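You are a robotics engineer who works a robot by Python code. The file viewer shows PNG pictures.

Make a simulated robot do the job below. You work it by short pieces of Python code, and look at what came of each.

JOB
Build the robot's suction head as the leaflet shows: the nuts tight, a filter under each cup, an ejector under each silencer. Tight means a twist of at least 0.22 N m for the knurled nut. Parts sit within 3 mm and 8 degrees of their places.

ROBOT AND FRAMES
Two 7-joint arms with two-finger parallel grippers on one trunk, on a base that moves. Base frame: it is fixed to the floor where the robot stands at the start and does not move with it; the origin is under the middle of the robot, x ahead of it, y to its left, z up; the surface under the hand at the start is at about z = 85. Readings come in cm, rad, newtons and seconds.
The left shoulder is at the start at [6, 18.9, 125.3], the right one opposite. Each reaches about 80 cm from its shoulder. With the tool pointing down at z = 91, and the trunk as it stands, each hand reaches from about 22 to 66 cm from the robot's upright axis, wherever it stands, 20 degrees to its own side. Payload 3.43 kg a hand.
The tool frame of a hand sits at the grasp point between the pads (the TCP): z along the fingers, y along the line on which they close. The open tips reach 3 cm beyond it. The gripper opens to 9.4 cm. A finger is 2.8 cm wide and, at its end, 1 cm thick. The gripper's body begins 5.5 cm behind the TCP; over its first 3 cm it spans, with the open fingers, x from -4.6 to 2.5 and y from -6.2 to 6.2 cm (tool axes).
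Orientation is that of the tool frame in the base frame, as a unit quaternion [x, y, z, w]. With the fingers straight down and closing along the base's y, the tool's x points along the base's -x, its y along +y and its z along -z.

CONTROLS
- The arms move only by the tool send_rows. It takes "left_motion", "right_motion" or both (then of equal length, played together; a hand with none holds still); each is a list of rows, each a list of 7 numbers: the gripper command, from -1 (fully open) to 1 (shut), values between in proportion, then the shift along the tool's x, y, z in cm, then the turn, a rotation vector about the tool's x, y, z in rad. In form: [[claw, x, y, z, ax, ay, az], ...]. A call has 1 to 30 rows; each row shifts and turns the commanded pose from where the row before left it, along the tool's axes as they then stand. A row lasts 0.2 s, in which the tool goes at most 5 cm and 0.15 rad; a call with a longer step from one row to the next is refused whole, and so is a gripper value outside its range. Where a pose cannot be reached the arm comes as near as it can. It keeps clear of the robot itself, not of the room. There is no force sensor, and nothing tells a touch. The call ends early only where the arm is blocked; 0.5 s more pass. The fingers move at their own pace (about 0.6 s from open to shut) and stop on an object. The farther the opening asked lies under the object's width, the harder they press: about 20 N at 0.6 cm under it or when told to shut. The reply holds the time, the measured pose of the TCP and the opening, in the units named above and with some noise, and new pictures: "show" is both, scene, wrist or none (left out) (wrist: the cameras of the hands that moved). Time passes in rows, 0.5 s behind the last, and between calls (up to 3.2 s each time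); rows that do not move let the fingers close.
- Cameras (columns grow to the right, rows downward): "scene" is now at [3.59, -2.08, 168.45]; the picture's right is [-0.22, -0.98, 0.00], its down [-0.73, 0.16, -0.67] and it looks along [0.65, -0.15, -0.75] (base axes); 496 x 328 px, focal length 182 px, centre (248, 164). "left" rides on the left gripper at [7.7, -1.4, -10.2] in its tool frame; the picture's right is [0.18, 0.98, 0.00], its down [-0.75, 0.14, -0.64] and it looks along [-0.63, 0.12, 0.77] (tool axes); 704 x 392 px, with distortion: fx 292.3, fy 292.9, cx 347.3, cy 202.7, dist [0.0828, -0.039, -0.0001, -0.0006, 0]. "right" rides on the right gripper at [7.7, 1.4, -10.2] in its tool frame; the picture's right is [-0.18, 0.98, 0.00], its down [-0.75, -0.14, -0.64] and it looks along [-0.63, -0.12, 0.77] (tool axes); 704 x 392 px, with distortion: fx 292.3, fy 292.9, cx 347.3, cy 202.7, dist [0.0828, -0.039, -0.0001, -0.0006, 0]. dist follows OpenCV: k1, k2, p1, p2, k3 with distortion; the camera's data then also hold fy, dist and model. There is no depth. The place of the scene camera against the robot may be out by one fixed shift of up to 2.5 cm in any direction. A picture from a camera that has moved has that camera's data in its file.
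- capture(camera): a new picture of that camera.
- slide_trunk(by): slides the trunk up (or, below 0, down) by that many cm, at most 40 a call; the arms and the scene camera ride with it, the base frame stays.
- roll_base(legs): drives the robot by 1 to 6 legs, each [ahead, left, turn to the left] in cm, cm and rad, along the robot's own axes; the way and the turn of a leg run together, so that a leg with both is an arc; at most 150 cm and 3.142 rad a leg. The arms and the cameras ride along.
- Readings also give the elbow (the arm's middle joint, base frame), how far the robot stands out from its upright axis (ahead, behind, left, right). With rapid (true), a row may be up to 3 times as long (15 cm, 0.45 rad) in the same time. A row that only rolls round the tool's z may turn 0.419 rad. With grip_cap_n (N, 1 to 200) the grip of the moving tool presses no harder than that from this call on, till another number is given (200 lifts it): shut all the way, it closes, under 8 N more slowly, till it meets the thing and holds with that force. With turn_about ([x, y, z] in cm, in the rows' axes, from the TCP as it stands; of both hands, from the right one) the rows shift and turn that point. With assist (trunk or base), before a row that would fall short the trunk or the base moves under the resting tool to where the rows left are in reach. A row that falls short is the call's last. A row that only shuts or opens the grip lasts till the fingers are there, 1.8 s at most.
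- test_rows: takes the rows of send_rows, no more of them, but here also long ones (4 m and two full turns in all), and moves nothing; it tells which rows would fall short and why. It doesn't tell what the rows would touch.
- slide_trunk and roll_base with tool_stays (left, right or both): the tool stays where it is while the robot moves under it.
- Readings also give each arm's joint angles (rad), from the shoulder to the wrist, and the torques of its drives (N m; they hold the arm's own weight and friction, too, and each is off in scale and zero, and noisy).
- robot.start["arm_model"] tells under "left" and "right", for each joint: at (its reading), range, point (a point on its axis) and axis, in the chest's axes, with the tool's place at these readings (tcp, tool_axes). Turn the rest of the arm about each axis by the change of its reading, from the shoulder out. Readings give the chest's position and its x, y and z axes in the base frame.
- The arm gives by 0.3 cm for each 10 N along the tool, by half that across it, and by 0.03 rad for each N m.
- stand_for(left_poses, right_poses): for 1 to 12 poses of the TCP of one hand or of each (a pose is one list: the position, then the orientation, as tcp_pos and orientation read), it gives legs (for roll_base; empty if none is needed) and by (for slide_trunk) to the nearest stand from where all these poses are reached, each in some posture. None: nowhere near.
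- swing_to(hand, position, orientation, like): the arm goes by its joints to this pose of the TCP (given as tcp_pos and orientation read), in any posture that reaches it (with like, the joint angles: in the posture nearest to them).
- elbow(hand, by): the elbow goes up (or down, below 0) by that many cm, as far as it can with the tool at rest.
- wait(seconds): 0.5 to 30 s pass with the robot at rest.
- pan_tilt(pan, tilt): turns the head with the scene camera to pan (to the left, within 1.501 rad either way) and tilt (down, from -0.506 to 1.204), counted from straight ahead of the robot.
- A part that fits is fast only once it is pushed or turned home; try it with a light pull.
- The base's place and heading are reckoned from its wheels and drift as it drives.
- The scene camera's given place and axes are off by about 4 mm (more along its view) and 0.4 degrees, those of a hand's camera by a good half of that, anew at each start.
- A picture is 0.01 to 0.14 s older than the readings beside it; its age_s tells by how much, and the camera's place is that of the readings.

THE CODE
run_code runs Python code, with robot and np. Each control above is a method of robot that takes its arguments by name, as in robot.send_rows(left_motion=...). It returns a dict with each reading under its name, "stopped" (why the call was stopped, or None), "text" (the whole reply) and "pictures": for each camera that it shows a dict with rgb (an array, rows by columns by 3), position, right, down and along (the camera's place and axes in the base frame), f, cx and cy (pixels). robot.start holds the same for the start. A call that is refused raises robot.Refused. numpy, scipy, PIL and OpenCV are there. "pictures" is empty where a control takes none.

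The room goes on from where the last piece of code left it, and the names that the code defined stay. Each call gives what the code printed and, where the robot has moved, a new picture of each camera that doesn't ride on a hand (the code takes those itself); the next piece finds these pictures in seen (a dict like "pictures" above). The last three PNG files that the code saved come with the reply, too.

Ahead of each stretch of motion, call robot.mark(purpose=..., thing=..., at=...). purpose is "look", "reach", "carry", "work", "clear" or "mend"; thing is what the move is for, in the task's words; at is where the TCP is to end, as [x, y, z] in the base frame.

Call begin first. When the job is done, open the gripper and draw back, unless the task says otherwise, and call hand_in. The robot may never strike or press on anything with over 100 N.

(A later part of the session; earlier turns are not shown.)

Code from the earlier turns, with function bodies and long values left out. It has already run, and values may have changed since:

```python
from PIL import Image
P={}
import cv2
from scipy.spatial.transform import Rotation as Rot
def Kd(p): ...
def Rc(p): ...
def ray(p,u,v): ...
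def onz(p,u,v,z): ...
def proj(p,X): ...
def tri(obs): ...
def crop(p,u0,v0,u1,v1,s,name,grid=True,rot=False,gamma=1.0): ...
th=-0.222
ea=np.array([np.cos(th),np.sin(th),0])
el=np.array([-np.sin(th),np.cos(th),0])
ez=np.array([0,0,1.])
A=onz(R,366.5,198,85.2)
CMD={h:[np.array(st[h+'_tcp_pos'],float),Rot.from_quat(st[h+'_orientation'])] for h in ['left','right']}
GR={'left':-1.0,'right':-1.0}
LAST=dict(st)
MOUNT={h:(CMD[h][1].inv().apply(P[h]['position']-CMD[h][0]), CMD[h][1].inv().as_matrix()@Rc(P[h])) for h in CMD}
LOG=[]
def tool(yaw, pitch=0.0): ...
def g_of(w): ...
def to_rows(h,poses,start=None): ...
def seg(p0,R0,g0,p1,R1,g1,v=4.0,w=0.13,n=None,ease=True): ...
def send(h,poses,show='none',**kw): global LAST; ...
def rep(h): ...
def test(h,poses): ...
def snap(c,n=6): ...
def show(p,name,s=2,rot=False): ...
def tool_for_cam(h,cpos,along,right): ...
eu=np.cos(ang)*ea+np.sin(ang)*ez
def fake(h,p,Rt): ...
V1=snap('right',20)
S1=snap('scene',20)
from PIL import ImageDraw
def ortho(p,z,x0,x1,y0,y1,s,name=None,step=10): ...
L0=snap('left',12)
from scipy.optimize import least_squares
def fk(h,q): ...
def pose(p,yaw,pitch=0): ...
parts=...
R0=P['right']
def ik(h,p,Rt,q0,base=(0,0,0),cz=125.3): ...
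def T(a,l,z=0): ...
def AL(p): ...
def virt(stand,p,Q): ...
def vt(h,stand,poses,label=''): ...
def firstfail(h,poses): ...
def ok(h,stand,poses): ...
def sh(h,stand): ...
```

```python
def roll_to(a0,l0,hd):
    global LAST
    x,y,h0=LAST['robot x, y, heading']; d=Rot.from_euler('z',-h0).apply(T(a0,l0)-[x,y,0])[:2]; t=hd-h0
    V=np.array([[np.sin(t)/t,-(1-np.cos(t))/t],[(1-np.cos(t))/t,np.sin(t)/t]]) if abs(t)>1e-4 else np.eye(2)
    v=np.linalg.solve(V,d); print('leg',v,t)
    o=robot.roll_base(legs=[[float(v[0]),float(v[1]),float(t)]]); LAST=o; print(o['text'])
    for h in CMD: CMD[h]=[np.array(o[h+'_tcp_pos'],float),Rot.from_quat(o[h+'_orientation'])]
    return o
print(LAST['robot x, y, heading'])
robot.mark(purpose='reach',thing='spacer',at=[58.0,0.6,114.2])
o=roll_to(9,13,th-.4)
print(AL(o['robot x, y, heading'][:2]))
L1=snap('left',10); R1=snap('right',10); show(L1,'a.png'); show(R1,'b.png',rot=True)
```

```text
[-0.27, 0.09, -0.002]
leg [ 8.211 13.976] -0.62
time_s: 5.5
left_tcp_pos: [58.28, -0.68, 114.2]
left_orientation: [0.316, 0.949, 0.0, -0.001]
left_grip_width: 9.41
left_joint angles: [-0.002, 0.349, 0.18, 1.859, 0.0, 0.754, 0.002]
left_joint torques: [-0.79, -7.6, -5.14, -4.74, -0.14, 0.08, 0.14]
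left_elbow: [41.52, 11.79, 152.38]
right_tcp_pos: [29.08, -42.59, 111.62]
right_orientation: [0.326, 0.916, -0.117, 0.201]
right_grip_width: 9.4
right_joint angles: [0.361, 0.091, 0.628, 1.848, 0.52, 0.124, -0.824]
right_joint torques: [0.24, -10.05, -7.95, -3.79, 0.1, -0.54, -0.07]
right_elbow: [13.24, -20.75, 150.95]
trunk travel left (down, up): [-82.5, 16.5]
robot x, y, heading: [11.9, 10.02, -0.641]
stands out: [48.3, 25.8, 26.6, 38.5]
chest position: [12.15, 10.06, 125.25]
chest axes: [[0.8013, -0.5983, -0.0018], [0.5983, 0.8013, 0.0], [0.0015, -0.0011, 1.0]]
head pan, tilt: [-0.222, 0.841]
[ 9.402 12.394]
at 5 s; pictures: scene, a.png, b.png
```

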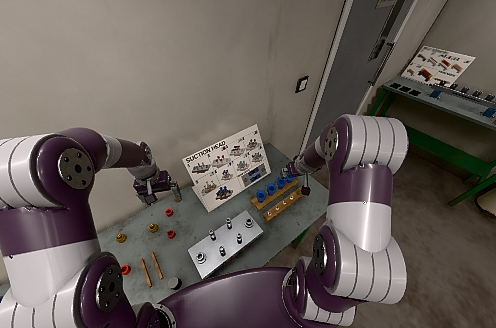

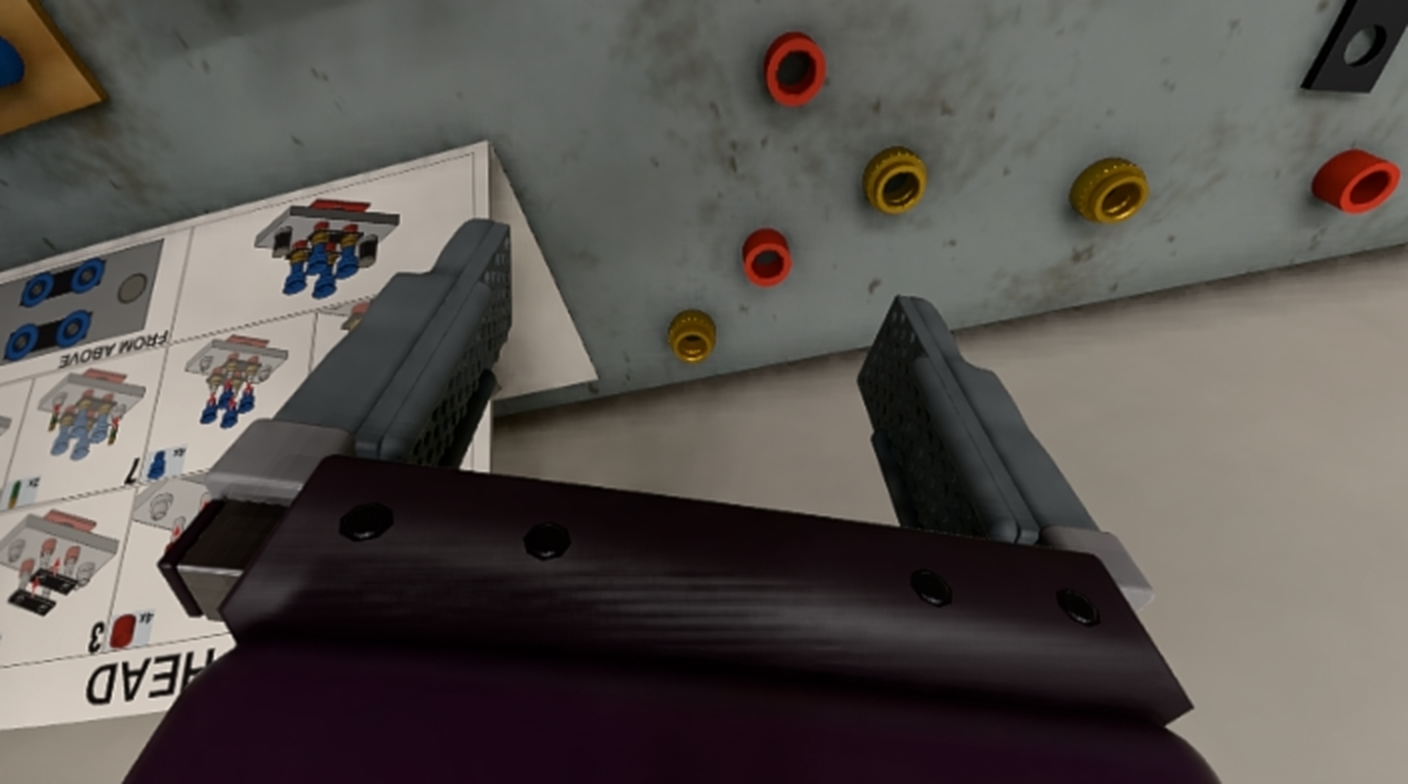

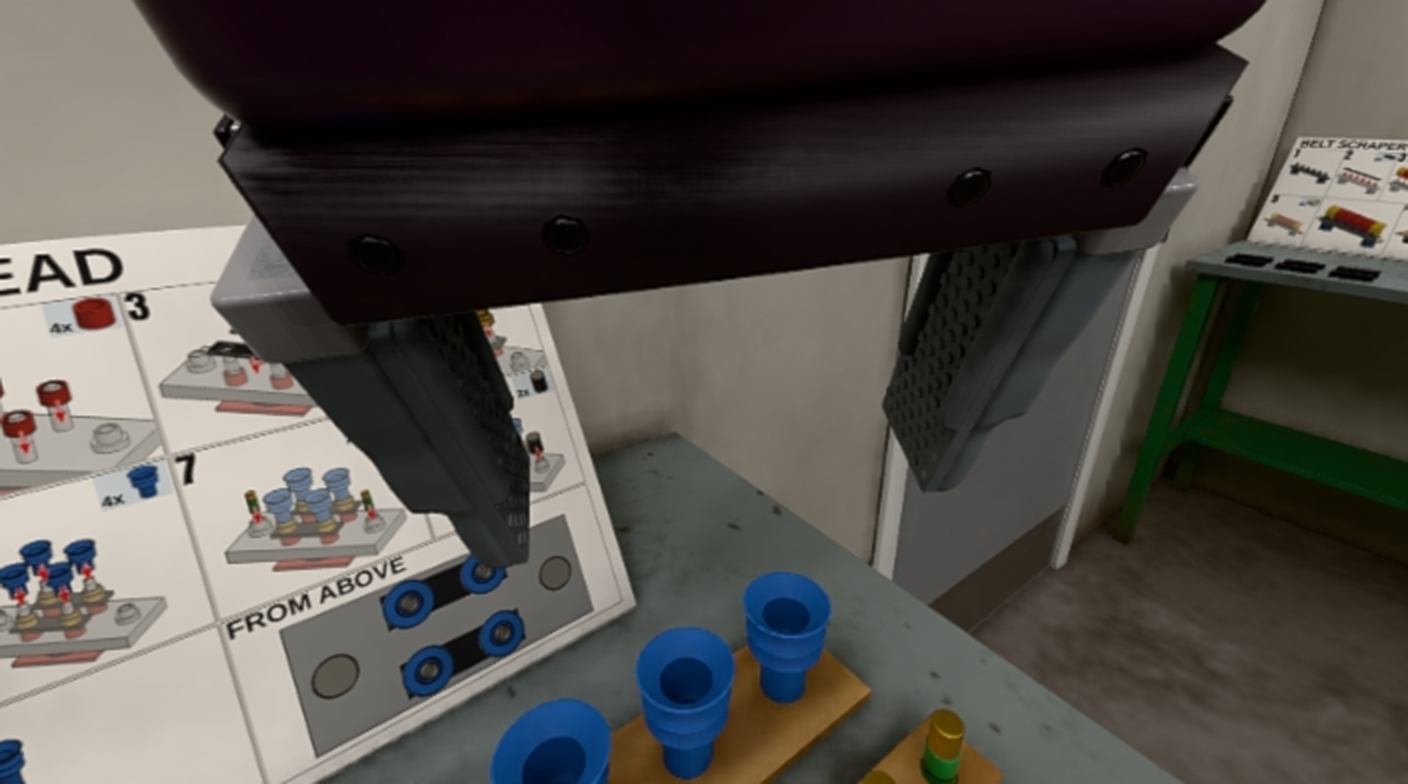

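```python
a=np.radians(82)
p4,R4=tool_for_cam('right',T(39,-34,114),np.sin(a)*ea-np.cos(a)*ez,el)
print(AL(p4),proj(fake('right',p4,R4),[A-36*el+22*eu, A-31*el+26*eu,A-41*el+17*eu]))
a=np.radians(77)
pk,Rk=tool_for_cam('right',T(39.3,-35,111.5),np.sin(a)*el-np.cos(a)*ez,-ea)
print(AL(pk),proj(fake('right',pk,Rk),[T(35.4,-4.5,97),T(35.4,3.8,97),T(43.3,-4.5,97),T(43.3,3.8,97),T(35.4,-4.5,90),T(43.3,3.8,103)]))
pa=seg(*CMD['right'],-1,p4,R4,-1); pb=seg(p4,R4,-1,pk,Rk,-1)
print(len(pa),len(pb)); test('right',pa+pb)
b=LAST['robot x, y, heading']; q=np.array(LAST['right_joint angles'])
for p_,Q_,_ in (pa+pb)[::3]:
    q,e=ik('right',p_,Q_,q,b); print(q,e)
```

```text
[ 51.494 -34.086 111.451] [[321.446 148.812]
 [366.766 183.804]
 [269.209  98.571]]
[ 39.386 -22.776 107.871] [[382.025 137.838]
 [375.111 164.104]
 [311.65  137.816]
 [318.759 164.094]
 [380.705  81.666]
 [317.832 205.992]]
8 17
right hand would fall short: row 19, 20, 21, 22, 24 (row 19: joint 6 at its end (1 is at the shoulder); short by 0.5 cm and 0.052 rad; another posture of the arm reaches the last pose; with assist the robot looks for a place from which the rows are in reach)
[ 0.351  0.058  0.711  1.781  0.642  0.14  -0.97 ] 2.2436120041836547e-07
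[ 0.328  0.068  0.888  1.519  1.143  0.275 -1.66 ] 4.599989570293604e-06
[ 0.31   0.188  0.95   1.258  1.237  0.454 -1.938] 2.5441599862156292e-06
[ 0.329  0.208  0.975  1.197  1.19   0.563 -2.023] 1.3701994280485262e-06
[ 0.372  0.261  0.895  1.254  1.094  0.734 -2.207] 2.0064532261871593e-06
[ 0.395  0.443  0.586  1.456  0.963  0.886 -2.453] 3.5467678584092213e-06
[ 0.375  0.868 -0.215  1.933  0.816  0.945 -2.689] 0.5417330042074722
[ 0.324  0.863 -0.216  1.987  0.674  0.945 -2.833] 2.0765929095368825
[ 0.288  0.861 -0.216  2.015  0.583  0.945 -2.909] 2.6042820612179054
at 5 s; pictures: scene
```

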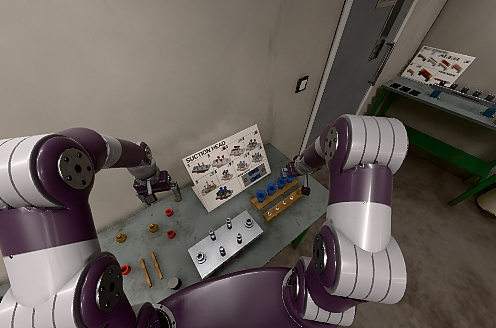

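```python
pts=[T(35.4,-4.5,97),T(35.4,3.8,97),T(43.3,-4.5,97),T(43.3,3.8,97),T(35.4,-4.5,90),T(43.3,3.8,103),T(35.4,-4.5,103)]
for ca,cl,cz in [(37,-29,110),(34,-29,110)]:
  for yw in [50,58,66]:
    for ax in [72,80]:
        a=np.radians(ax); y=np.radians(yw); f=np.cos(y)*ea+np.sin(y)*el; rgt=np.cross(ez,f)
        pk,Rk=tool_for_cam('right',T(ca,cl,cz),np.sin(a)*f-np.cos(a)*ez,rgt)
        q,e=ik('right',pk,Rk,np.array([0.372,0.261,0.895,1.254,1.094,0.734,-2.207]),b)
        print((ca,cl,cz,yw,ax),AL(pk),q,round(e,2),proj(fake('right',pk,Rk),pts).round().astype(int).tolist())
```

```text
(37, -29, 110, 50, 72) [ 44.69  -19.969 105.32 ] [ 0.19   0.203  0.991  1.372  0.894  0.739 -2.395] 0.0 [[594, 102], [599, 147], [473, 141], [500, 171], [571, 23], [509, 226], [618, 184]]
(37, -29, 110, 50, 80) [ 45.035 -19.558 107.016] [ 0.238  0.219  0.955  1.408  1.028  0.844 -2.538] 0.0 [[609, 52], [608, 102], [479, 96], [504, 128], [594, -39], [509, 184], [624, 140]]
(37, -29, 110, 58, 72) [ 43.358 -18.986 105.32 ] [ 0.19   0.196  0.997  1.375  0.829  0.796 -2.468] 0.0 [[535, 121], [537, 162], [431, 149], [453, 179], [520, 48], [459, 230], [551, 196]]
(37, -29, 110, 58, 80) [ 43.642 -18.532 107.016] [ 0.238  0.288  0.829  1.5    0.968  0.885 -2.629] 0.0 [[545, 73], [543, 118], [434, 104], [456, 136], [536, -12], [459, 189], [555, 153]]
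(37, -29, 110, 66, 72) [ 41.903 -18.199 105.32 ] [ 0.19   0.209  0.967  1.406  0.77   0.84  -2.553] 0.0 [[485, 134], [485, 172], [392, 153], [411, 183], [475, 65], [415, 233], [496, 203]]
(37, -29, 110, 66, 80) [ 42.121 -17.709 107.016] [ 0.237  0.385  0.654  1.624  0.907  0.912 -2.726] 0.0 [[492, 88], [489, 129], [394, 109], [412, 141], [486, 8], [414, 192], [498, 162]]
(34, -29, 110, 50, 72) [ 41.69  -19.969 105.32 ] [ 0.24   0.121  1.034  1.459  0.911  0.73  -2.476] 0.0 [[542, 119], [557, 157], [440, 152], [470, 178], [526, 45], [478, 230], [559, 194]]
(34, -29, 110, 50, 80) [ 42.035 -19.558 107.016] [ 0.292  0.13   1.017  1.474  1.025  0.847 -2.602] 0.0 [[553, 71], [564, 113], [443, 108], [473, 136], [543, -15], [477, 189], [562, 152]]
(34, -29, 110, 58, 72) [ 40.358 -18.986 105.32 ] [ 0.24   0.106  1.055  1.45   0.835  0.786 -2.537] 0.0 [[491, 133], [502, 169], [400, 157], [427, 184], [480, 63], [431, 233], [503, 203]]
(34, -29, 110, 58, 80) [ 40.642 -18.532 107.016] [ 0.291  0.188  0.918  1.545  0.957  0.887 -2.684] 0.0 [[498, 86], [507, 125], [402, 113], [428, 142], [492, 6], [431, 192], [504, 161]]
(34, -29, 110, 66, 72) [ 38.903 -18.199 105.32 ] [ 0.24   0.105  1.05   1.461  0.765  0.833 -2.611] 0.0 [[447, 142], [455, 176], [362, 159], [387, 187], [440, 75], [389, 235], [454, 208]]
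(34, -29, 110, 66, 80) [ 39.121 -17.709 107.016] [ 0.29   0.273  0.772  1.647  0.89   0.912 -2.775] 0.0 [[451, 97], [458, 134], [363, 116], [387, 145], [448, 21], [388, 194], [455, 167]]
at 5 s; pictures: none, as the robot has not moved
```

```python
robot.mark(purpose='look',thing='leaflet',at=p4.tolist())
send('right',seg(*CMD['right'],-1,p4,R4,-1))
V2=snap('right',16); show(V2,'a.png',2,rot=True); crop(V2,250,70,420,220,8,'b.png',rot=True,grid=False)
```

```text
right t 7.4 pos [ 42.78 -44.42 111.31] err [ 0.055  0.167 -0.141] rot err [0.001 0.004 0.006] w 9.4 
  q [0.302, 0.087, 1.243, 0.942, 1.054, 0.527, -1.761] tq [0.33, -12.32, -10.34, -5.23, 0.42, -0.13, -0.04] chest [12.13, 10.02, 125.25]
at 7 s; pictures: scene, a.png, b.png
```

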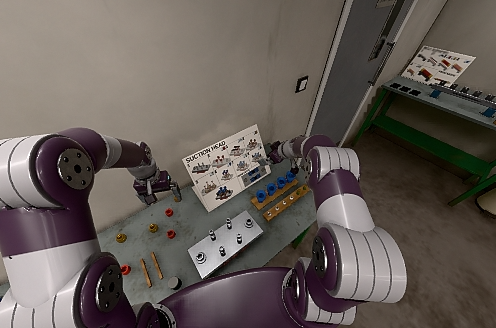

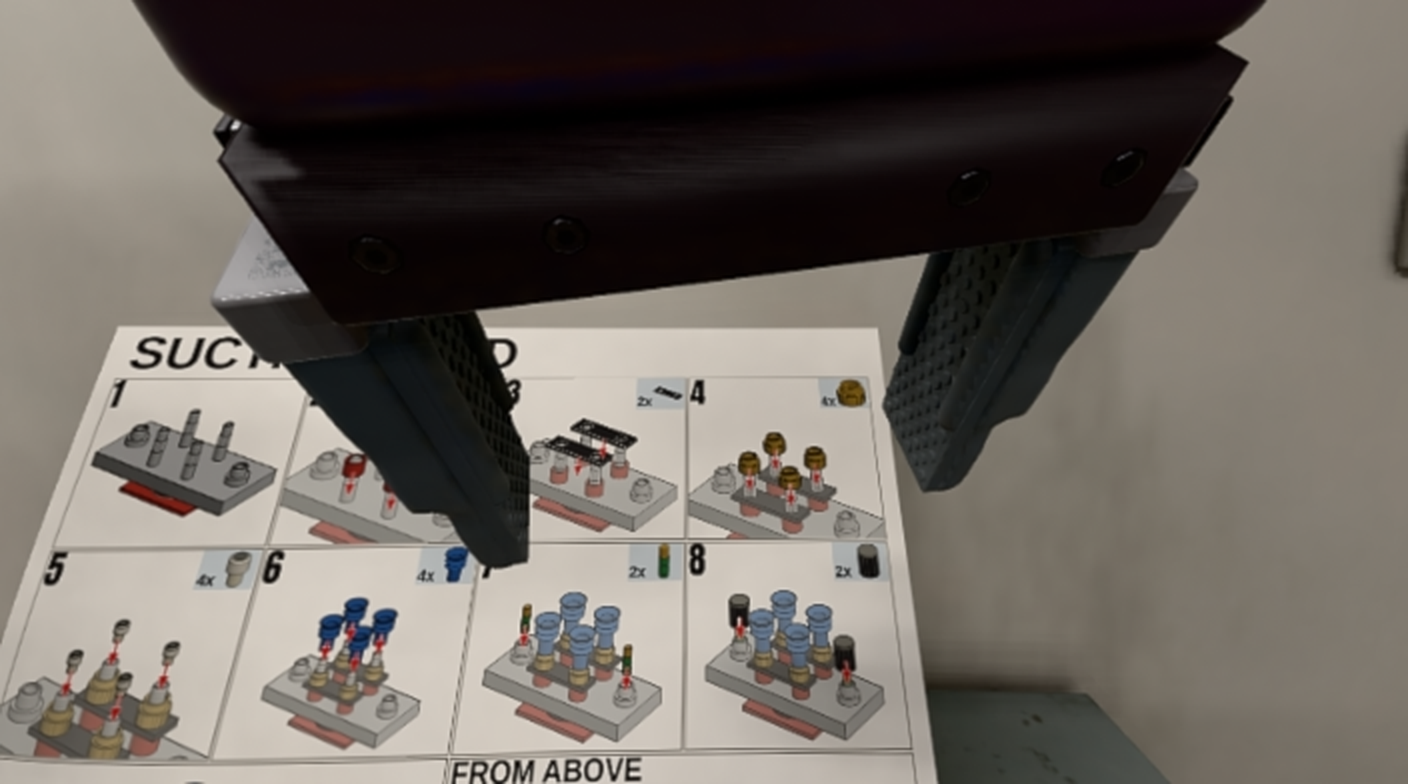

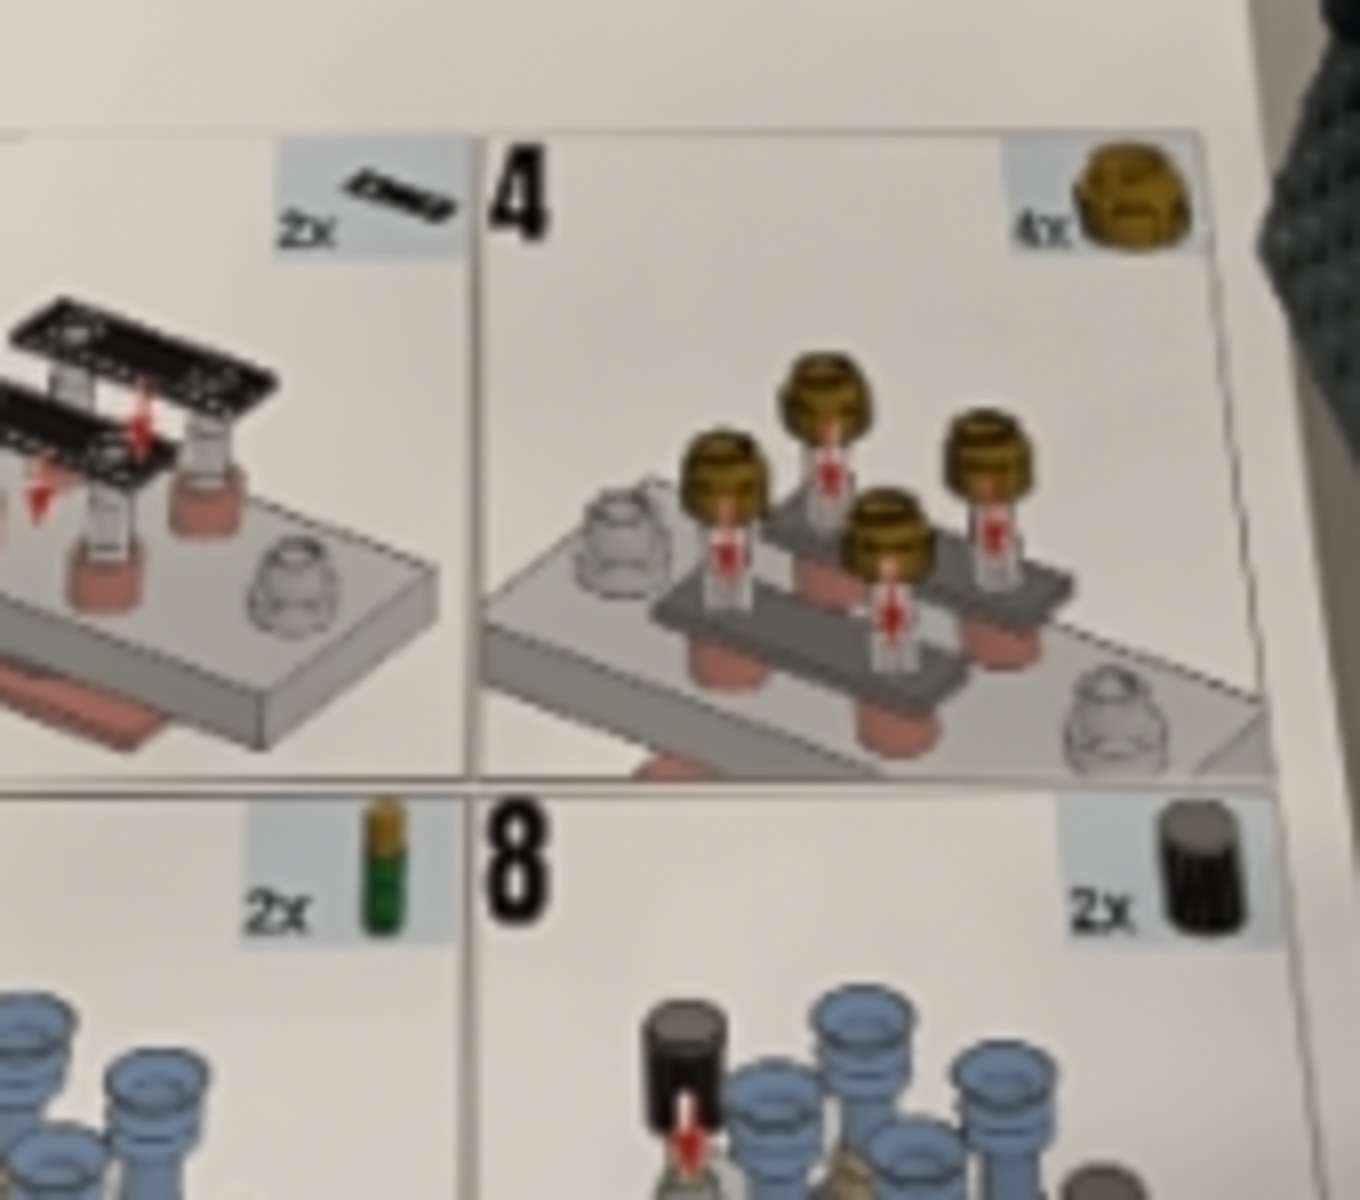

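```python
from scipy.ndimage import map_coordinates, gaussian_filter, gaussian_filter1d
def rays(p,uv):
    K,d=Kd(p); xy=cv2.undistortPointsIter(np.array(uv,float).reshape(-1,1,2),K,d,None,None,(3,30,1e-8))[:,0]
    r=np.c_[xy,np.ones(len(xy))]@Rc(p).T; return r/np.linalg.norm(r,axis=1,keepdims=True)
def circ(C,r,t): return np.array(C,float)+r*np.c_[np.cos(t),np.sin(t),0*t]
def chan(p,w):
    a=p.get('rgbf',p['rgb']).astype(np.float32); return a@np.array(w,np.float32)
GRAY=(.33,.34,.33)
def edges(p,C,r,sign,w=GRAY,arc=(-180,180),sr=2.5,n=48,thr=3):
    # arc in degrees, 0 = the side facing the camera; sign +1: brighter outside
    C=np.array(C,float); d=p['position']-C; t0=np.arctan2(d[1],d[0])
    arcs=arc if isinstance(arc,list) else [arc]
    t=np.concatenate([t0+np.radians(np.arange(a,b,360/n)) for a,b in arcs])
    uv=proj(p,circ(C,r,t)); tg=proj(p,circ(C,r,t+1e-3))-uv; tg/=np.linalg.norm(tg,axis=1,keepdims=True)
    nr=np.c_[tg[:,1],-tg[:,0]]; nr*=np.sign(np.sum(nr*(uv-proj(p,C)),1))[:,None]
    I=chan(p,w); s=np.arange(-sr-1,sr+1.01,.1); out=[]
    for a,nn,tt in zip(uv,nr,tg):
        if not(3<a[0]<I.shape[1]-4 and 3<a[1]<I.shape[0]-4): continue
        u0,v0=int(max(a[0]-sr-8,0)),int(max(a[1]-sr-8,0)); J=I[v0:v0+int(2*sr)+17,u0:u0+int(2*sr)+17]
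        pr=np.mean([map_coordinates(J,[a[1]+s*nn[1]+k*tt[1]-v0,a[0]+s*nn[0]+k*tt[0]-u0],order=3,mode='nearest') for k in (-.5,0,.5)],0)
        g=gaussian_filter1d(pr,4,order=1,mode='nearest')*10; g=np.abs(g) if sign==0 else g*sign
        i=10+np.argmax(g[10:-10])
        if g[i]>thr and 10<i<len(s)-11: out.append(a+s[i]*nn)
    return np.array(out).reshape(-1,2)
def cres(p,uv,C,r):
    D=rays(p,uv); X=p['position']+D*((C[2]-p['position'][2])/D[:,2])[:,None]; v=X[:,:2]-C[:2]; t=np.arctan2(v[:,1],v[:,0])
    a=proj(p,circ(C,r,t)); tg=proj(p,circ(C,r,t+1e-3))-a; tg/=np.linalg.norm(tg,axis=1,keepdims=True)
    return (uv-a)[:,0]*tg[:,1]-(uv-a)[:,1]*tg[:,0]
def fit(ps,C,rings,fixz=True,fixr=False,it=3,sr=3,verbose=True):
    # rings: list of dict(r,sign,w,arc,dz); all coaxial, upright
    ps=ps if isinstance(ps,list) else [ps]; C=np.array(C,float); rr=np.array([g['r'] for g in rings],float)
    for k in range(it):
        E=[(p,j,edges(p,C+[0,0,g.get('dz',0)],rr[j],g['sign'],g.get('w',GRAY),g.get('arc',(-180,180)),sr if k==0 else min(sr,1.5),thr=g.get('thr',3))) for p in ps for j,g in enumerate(rings)]
        E=[e for e in E if len(e[2])>2]
        def un(x): return np.array([x[0],x[1],C[2] if fixz else x[2]]),(rr if fixr else x[3:])
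        def f(x):
            c,r=un(x); return np.concatenate([cres(p,uv,c+[0,0,rings[j].get('dz',0)],r[j]) for p,j,uv in E]+[1e-3*(x-x0)])
        x0=np.r_[C,rr]; s=least_squares(f,x0,loss='cauchy',f_scale=.3); C,rr=un(s.x)
    res=s.fun[:-len(x0)]
    if verbose: print('fit',C,'AL',AL(C)[:2],'r',rr,'n',len(res),'mad %.2f'%np.median(np.abs(res)))
    return dict(C=C,r=rr,E=E,rings=rings,mad=np.median(np.abs(res)))
def view(p,C,name,hw=40,s=8,circles=[],pts=[],gamma=1.0,ret=False,hh=None):
    hh=hh or hw; c=proj(p,C)[0] if len(C)==3 else C; H,W=p['rgb'].shape[:2]
    u0=int(np.clip(c[0]-hw,0,W-2*hw)); v0=int(np.clip(c[1]-hh,0,H-2*hh))
    im=crop(p,u0,v0,u0+2*hw,v0+2*hh,s,'_t.jpg',gamma=gamma); D=ImageDraw.Draw(im)
    for Cc,r in circles:
        uv=(proj(p,circ(Cc,r,np.linspace(0,2*np.pi,49)))-[u0,v0]+.5)*s
        for a in uv: D.ellipse([a[0]-1,a[1]-1,a[0]+1,a[1]+1],fill=(0,255,0))
    for a in pts:
        a=(np.array(a)-[u0,v0]+.5)*s; D.ellipse([a[0]-1.5,a[1]-1.5,a[0]+1.5,a[1]+1.5],fill=(0,255,255))
    if name: im.save(name)
    return im
def fview(F,p,name=None,**kw):
    return view(p,F['C'],name,circles=[(F['C']+[0,0,g.get('dz',0)],r) for g,r in zip(F['rings'],F['r'])]+kw.pop('circles',[]),pts=[a for q,j,uv in F['E'] if q is p for a in uv],**kw)
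def sheet(ims,name,cols=3):
    w=max(i.width for i in ims);h=max(i.height for i in ims); n=len(ims); im=Image.new('RGB',(w*min(cols,n),h*((n+cols-1)//cols)))
    for k,i in enumerate(ims): im.paste(i,(w*(k%cols),h*(k//cols)))
    im.save(name)
RED=(1,0,0); REDN=(1,-.5,-.5)
def sp_rings(): return [dict(r=1.6,sign=-1,w=REDN),dict(r=1.03,sign=1,w=RED)]
ims=[]; FS={}
for k,(u,v) in dict(s2=(398,36),s3=(383,131),s4=(685,93)).items():
    F=fit(L1,onz(L1,u,v,87.4),sp_rings()); FS[k]=F; ims.append(fview(F,L1,hw=26,circles=[(F['C']*[1,1,0]+[0,0,85],F['r'][0])]))
F=fit(L0,onz(L0,370.3,180,87.4),sp_rings()); FS['s1']=F; ims.append(fview(F,L0,hw=26,circles=[(F['C']*[1,1,0]+[0,0,85],F['r'][0])]))
ims+=[view(L1,(448,92),None,hw=26),view(L1,(556,95),None,hw=26)]
sheet(ims,'a.png')
```

```text
fit [60.001  4.659 87.4  ] AL [57.503 17.755] r [1.608 1.068] n 94 mad 0.11
fit [69.87  -0.841 87.4  ] AL [68.34  14.564] r [1.612 1.064] n 95 mad 0.11
fit [81.604 33.92  87.4  ] AL [72.133 51.056] r [1.604 1.055] n 95 mad 0.20
fit [61.237 25.758 87.4  ] AL [54.063 38.609] r [1.621 1.052] n 95 mad 0.10
at 7 s; pictures: a.png
```

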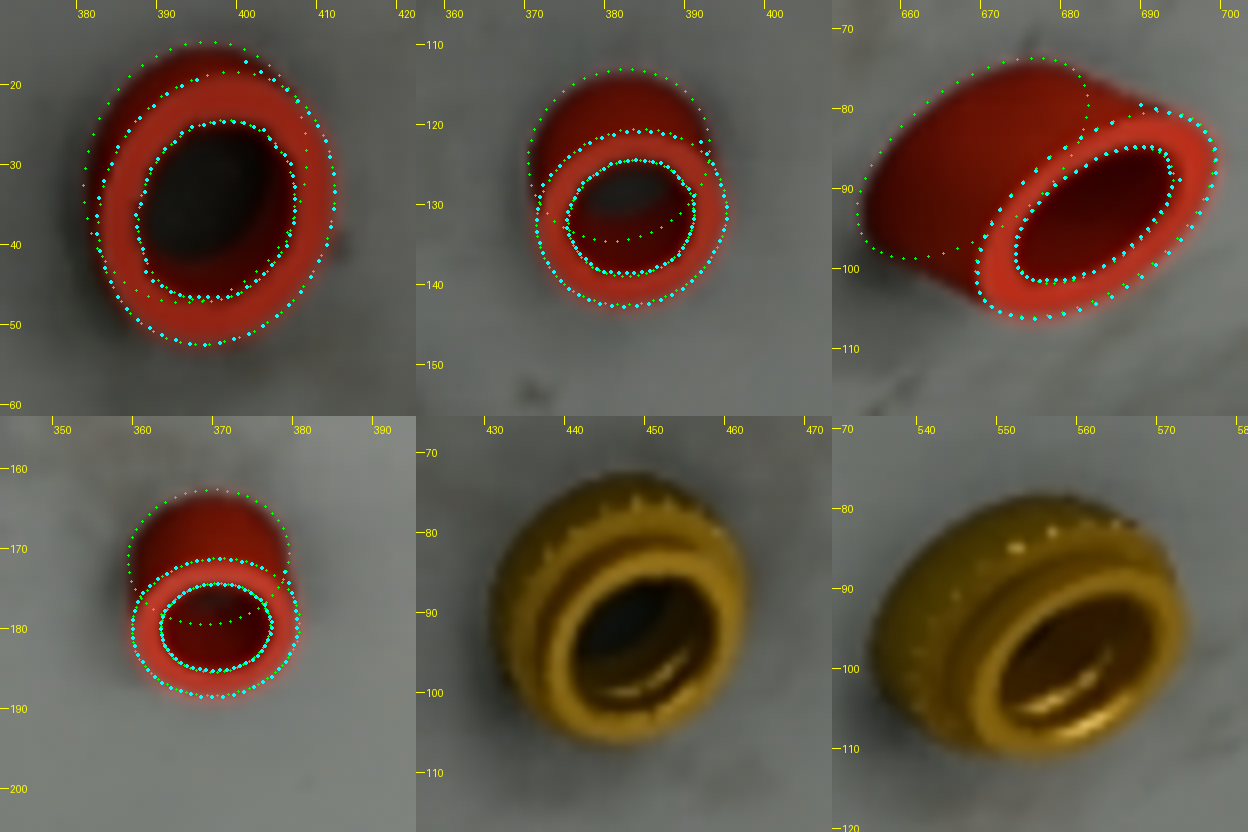

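```python
def send2(pl,pr,**kw):
    global LAST
    n=max(len(pl),len(pr)); pl=pl+[pl[-1]]*(n-len(pl)); pr=pr+[pr[-1]]*(n-len(pr)); assert n<=30
    out=robot.send_rows(left_motion=to_rows('left',pl),right_motion=to_rows('right',pr),**kw); LAST=out
    for h,pp in (('left',pl),('right',pr)):
        CMD[h]=[np.array(pp[-1][0],float),pp[-1][1]]; GR[h]=pp[-1][2]; LOG.append((h,CMD[h][0].copy(),CMD[h][1],out)); rep(h)
    if out['stopped']: print('STOPPED',out['stopped'],out['text'])
    return out
def tcp_of(p):
    h=p['name']; Rt=Rot.from_matrix(Rc(p)@MOUNT[h][1].T); return p['position']-Rt.apply(MOUNT[h][0]),Rt
a=np.radians(76); y=np.radians(54); f=np.cos(y)*ea+np.sin(y)*el
pk,Rk=tool_for_cam('right',T(37,-32,110),np.sin(a)*f-np.cos(a)*ez,np.cross(ez,f))
YS=-0.64
pg=np.array([*FS['s2']['C'][:2],95.5])
pr=seg(*CMD['right'],-1,pk,Rk,g_of(3.0)); pl=seg(*CMD['left'],-1,pg,tool(YS),g_of(5.6),n=len(pr))
print(len(pr),robot.test_rows(left_motion=to_rows('left',pl),right_motion=to_rows('right',pr))['text'])
robot.mark(purpose='reach',thing='spacer',at=[*pg[:2],88.6])
send2(pl,pr)
L2=snap('left',8); R2=snap('right',8); show(L2,'a.png'); show(R2,'b.png',rot=True)
print(tcp_of(L2)[0],tcp_of(R2)[0])
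F=fit([L1,L2],FS['s2']['C'],sp_rings(),fixz=False)
F=fit([L2],FS['s2']['C'],sp_rings())
```

```text
10 every row is in reach
left t 10.8 pos [59.84  4.83 95.64] err [-0.161  0.171  0.14 ] rot err [-0.001 -0.002 -0.003] w 5.57 
  q [0.148, 0.7, 0.454, 1.751, 0.003, 0.234, -0.152] tq [-0.45, -8.68, -4.87, -2.77, -0.15, 0.14, 0.13] chest [12.19, 10.23, 126.32]
right t 10.8 pos [ 38.01 -31.48 106.05] err [-0.23  -0.076 -0.109] rot err [-0.002 -0.001  0.002] w 2.99 
  q [0.283, 0.159, 1.239, 1.047, 0.812, 0.935, -2.412] tq [0.01, -11.05, -9.25, -3.95, 0.45, 0.39, -0.01] chest [12.19, 10.23, 126.32]
[59.898  4.658 95.654] [ 38.085 -31.724 105.776]
fit [59.916  4.611 87.626] AL [57.43 17.69] r [1.571 1.036] n 188 mad 0.29
fit [59.99   4.564 87.4  ] AL [57.513 17.661] r [1.586 1.039] n 94 mad 0.20
at 11 s; pictures: scene, a.png, b.png
```

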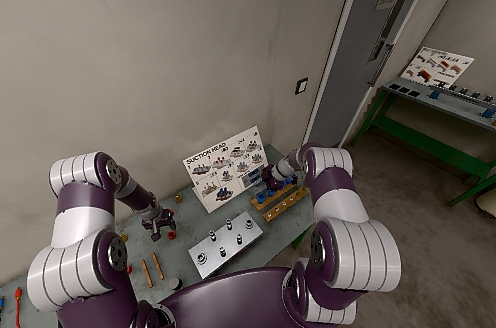

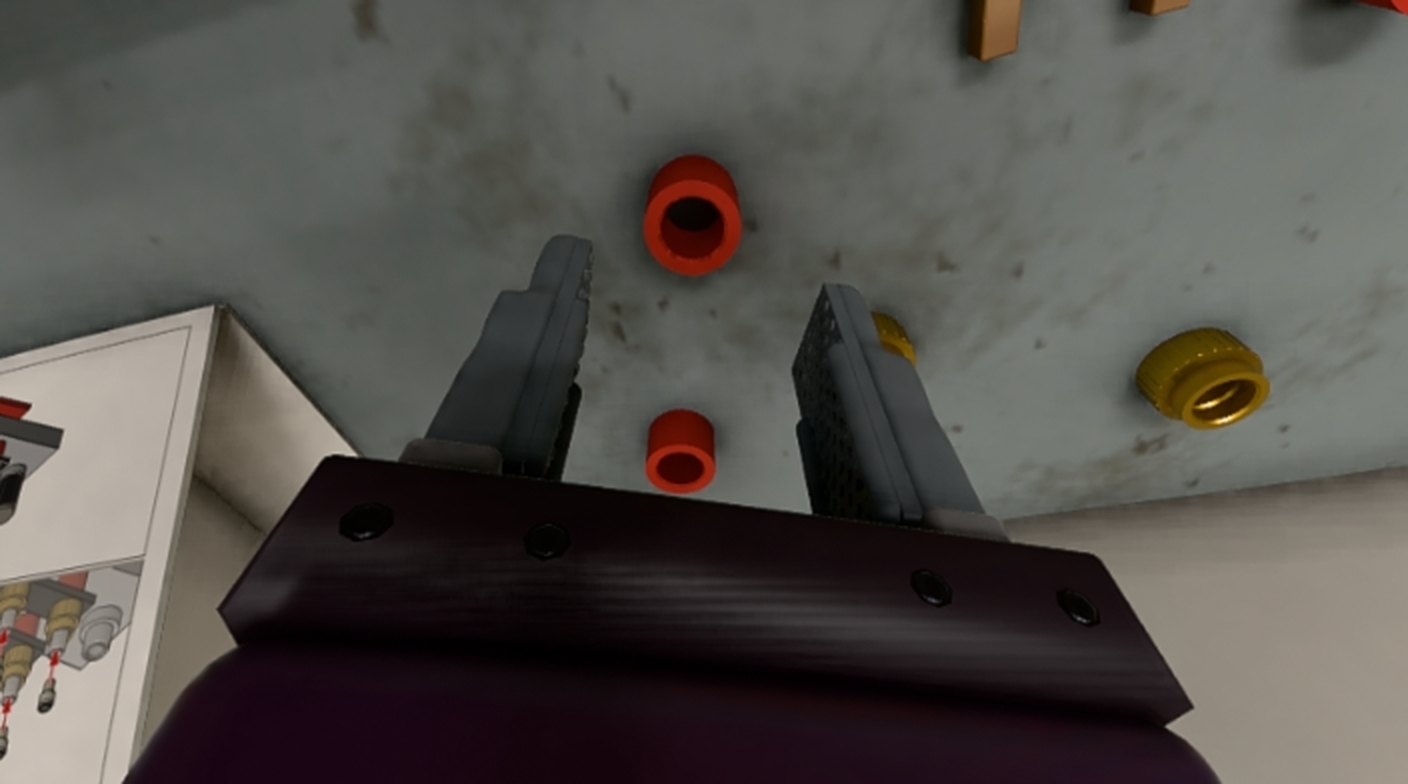

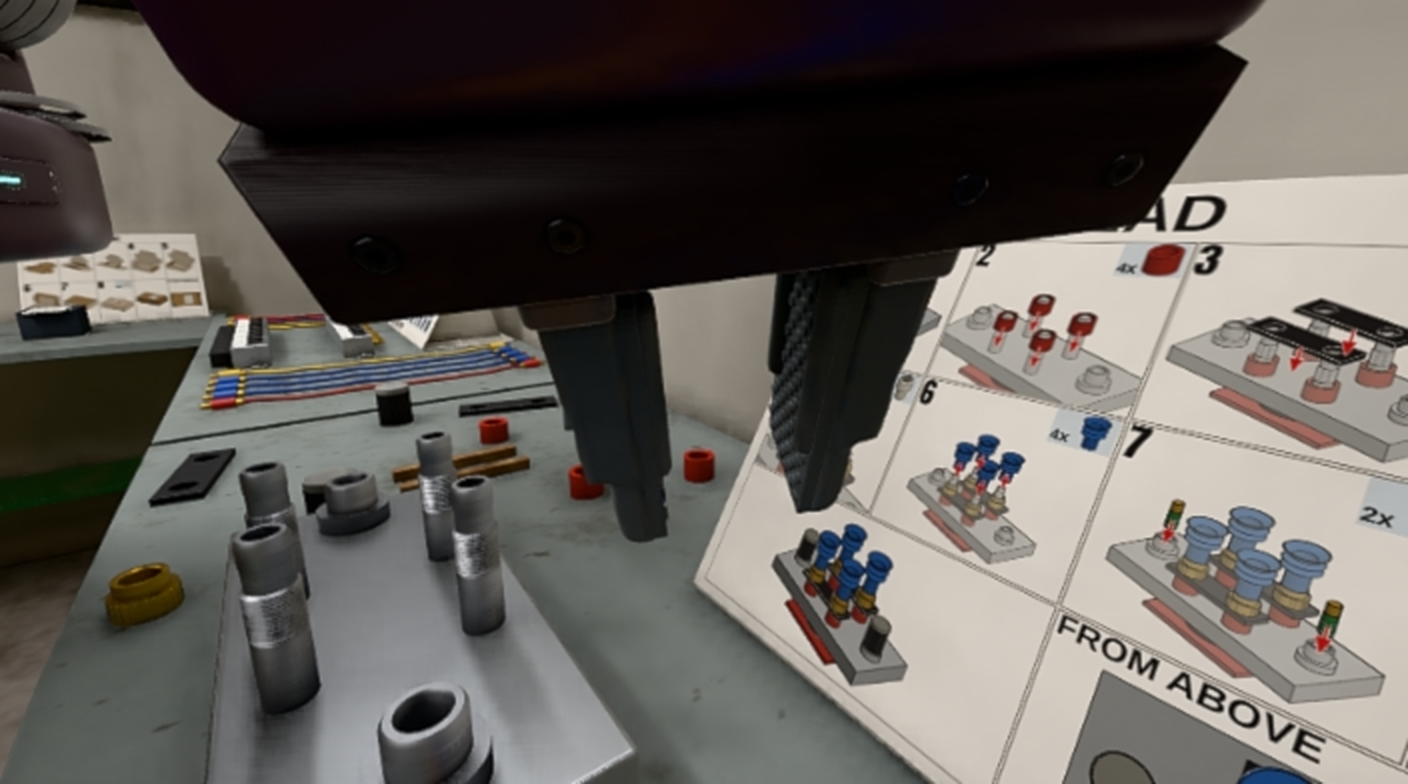

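```python
for i in range(3):
    o=robot.wait(seconds=0.5); LAST=o
    pl_=snap('left',1); pr_=snap('right',1)
    print(o['time_s'],o['left_tcp_pos'],tcp_of(pl_)[0],(tcp_of(pl_)[1]*CMD['left'][1].inv()).as_rotvec(),'|',o['right_tcp_pos'],tcp_of(pr_)[0],o['chest position'],o['robot x, y, heading'],o['left_joint torques'])
    fit([pl_],FS['s2']['C'],sp_rings())
print(CMD['left'][0],CMD['right'][0])
```

```text
11.3 [59.85, 4.82, 95.64] [59.908  4.649 95.654] [ 0.001  0.001 -0.006] | [38.01, -31.48, 106.05] [ 38.086 -31.724 105.776] [12.19, 10.23, 126.32] [11.9, 10.02, -0.641] [-0.55, -8.31, -4.81, -2.69, -0.18, 0.15, 0.11]
fit [59.988  4.558 87.4  ] AL [57.512 17.655] r [1.588 1.041] n 94 mad 0.20
11.8 [59.85, 4.82, 95.64] [59.909  4.65  95.654] [ 0.001  0.001 -0.006] | [38.01, -31.48, 106.05] [ 38.086 -31.725 105.776] [12.19, 10.23, 126.32] [11.9, 10.02, -0.641] [-0.79, -8.54, -4.75, -3.03, -0.15, 0.17, 0.13]
fit [59.988  4.56  87.4  ] AL [57.512 17.656] r [1.589 1.041] n 94 mad 0.21
12.3 [59.85, 4.82, 95.64] [59.909  4.65  95.655] [ 0.001  0.001 -0.006] | [38.01, -31.48, 106.05] [ 38.086 -31.725 105.775] [12.19, 10.24, 126.32] [11.9, 10.02, -0.641] [-0.55, -8.46, -4.86, -2.61, -0.17, 0.13, 0.13]
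fit [59.989  4.559 87.4  ] AL [57.513 17.655] r [1.587 1.042] n 93 mad 0.20
[60.001  4.659 95.5  ] [ 38.24  -31.404 106.159]
at 12 s; pictures: scene
```

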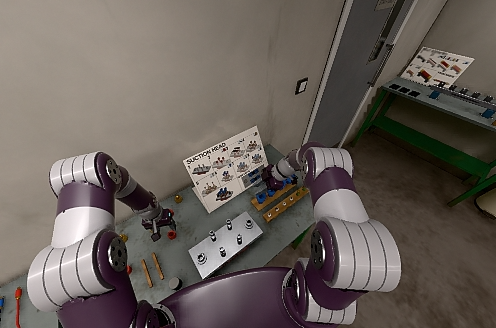

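```python
def tipsview(p,name,s=5,hw=110,hh=70):
    t,Q=tcp_of(p); w=p['w']/2
    pts=[t+Q.apply([x,y,z]) for y in (-w,w) for z in (3,) for x in (-1.4,-1,0,1,1.4)]+[t+Q.apply([x,y,z]) for y in (-w,w) for z in (2,1,0) for x in (-1.4,1.4)]+[t+Q.apply([0,0,3])]
    return view(p,t+Q.apply([0,0,2]),name,hw=hw,hh=hh,s=s,pts=proj(p,pts))
sheet([tipsview(L2,None),tipsview(R2,None)],'a.png',cols=1)
crop(R2,430,20,610,200,7,'b.png')
```

```text
at 12 s; pictures: a.png, b.png
```

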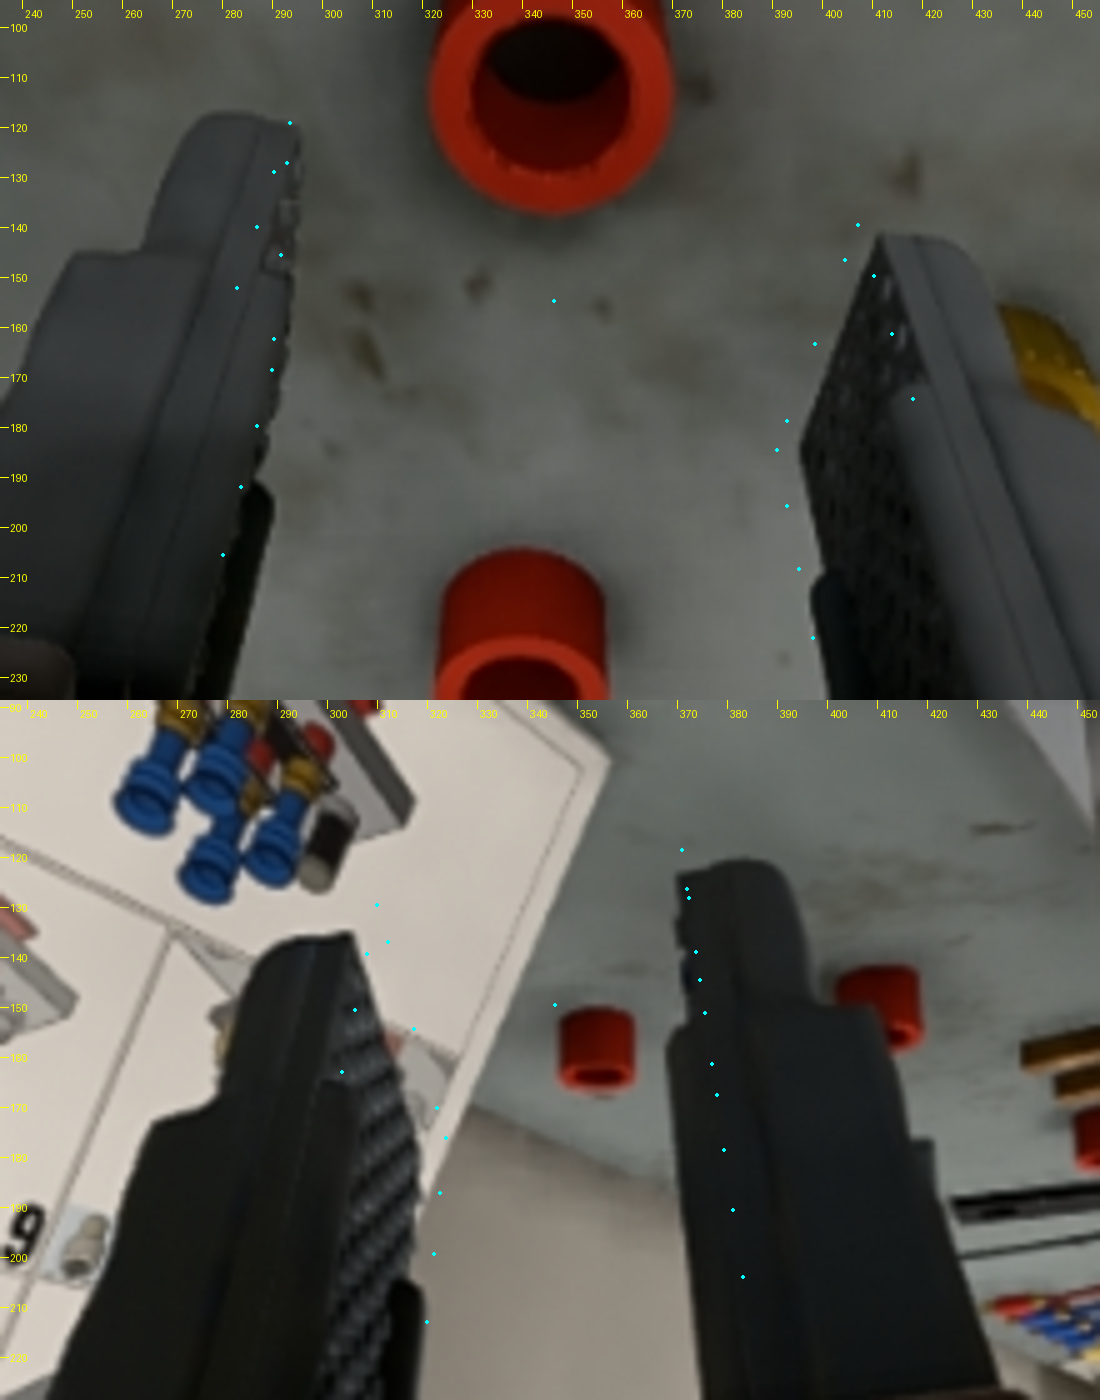

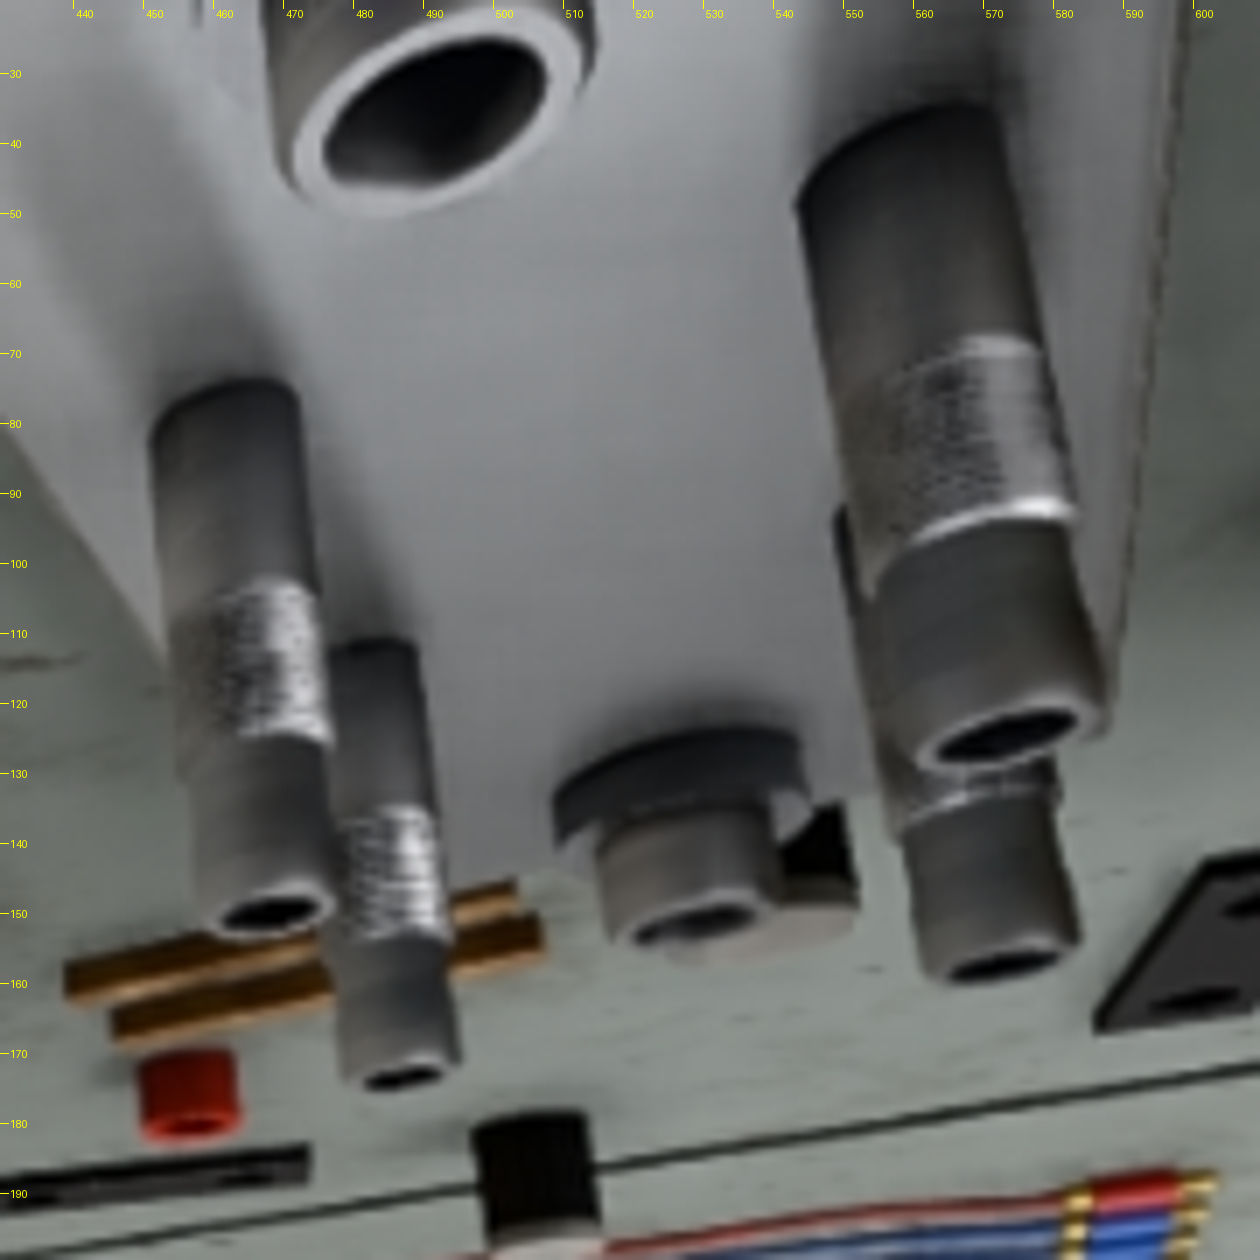

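```python
GC={'left':np.array([0,.15,0]),'right':np.array([-.25,-.15,0])}   # true grasp centre in the camera-derived tool frame
def aim(h,p,target,Rt=None,off=None):
    # commanded position that puts the tool point `off` (camera-derived tool frame) at `target`, using picture p taken at the present rest pose
    t,Q=tcp_of(p); Rt=Rt or CMD[h][1]; Qn=Rt*p['cmd'][1].inv()*Q
    off=GC[h] if off is None else off
    return p['cmd'][0]+(np.array(target)-Qn.apply(off)-t)
def intool(p,X): t,Q=tcp_of(p); return Q.inv().apply(np.array(X)-t)
L2=snap('left',6)
F=fit([L2],FS['s2']['C'],sp_rings())
tg=aim('left',L2,[*F['C'][:2],88.6]); print(tg)
g=GR['left']
send('left',seg(*CMD['left'],g,tg,tool(YS),g_of(5.0),v=3)+[(tg,tool(YS),1.0)])
L3=snap('left',8); show(L3,'a.png')
F3=fit([L3],F['C'],sp_rings(),sr=5); print(intool(L3,F3['C']),tcp_of(L3)[0]); fview(F3,L3,'b.png',hw=70,s=6)
```

```text
fit [59.988  4.559 87.4  ] AL [57.512 17.655] r [1.588 1.041] n 94 mad 0.21
[59.989  4.448 88.445]
left t 14.2 pos [59.7   4.55 88.47] err [-0.289  0.102  0.025] rot err [ 0.     0.    -0.003] w 0.0 
  q [0.141, 0.881, 0.492, 1.625, 0.017, 0.14, -0.161] tq [-0.52, -9.25, -4.89, -2.04, -0.15, 0.04, 0.16] chest [12.21, 10.12, 125.72]
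numpy/_core/fromnumeric.py:3860: RuntimeWarning: Mean of empty slice.
  return _methods._mean(a, axis=axis, dtype=dtype,
numpy/_core/_methods.py:144: RuntimeWarning: invalid value encountered in scalar divide
  ret = ret.dtype.type(ret / rcount)
fit [ 53.4  -13.11  87.4 ] AL [54.976 -1.031] r [ 1.6   19.642] n 0 mad nan
[ -5.577 -17.863   1.125] [59.693  4.515 88.499]
at 14 s; pictures: scene, a.png, b.png
```

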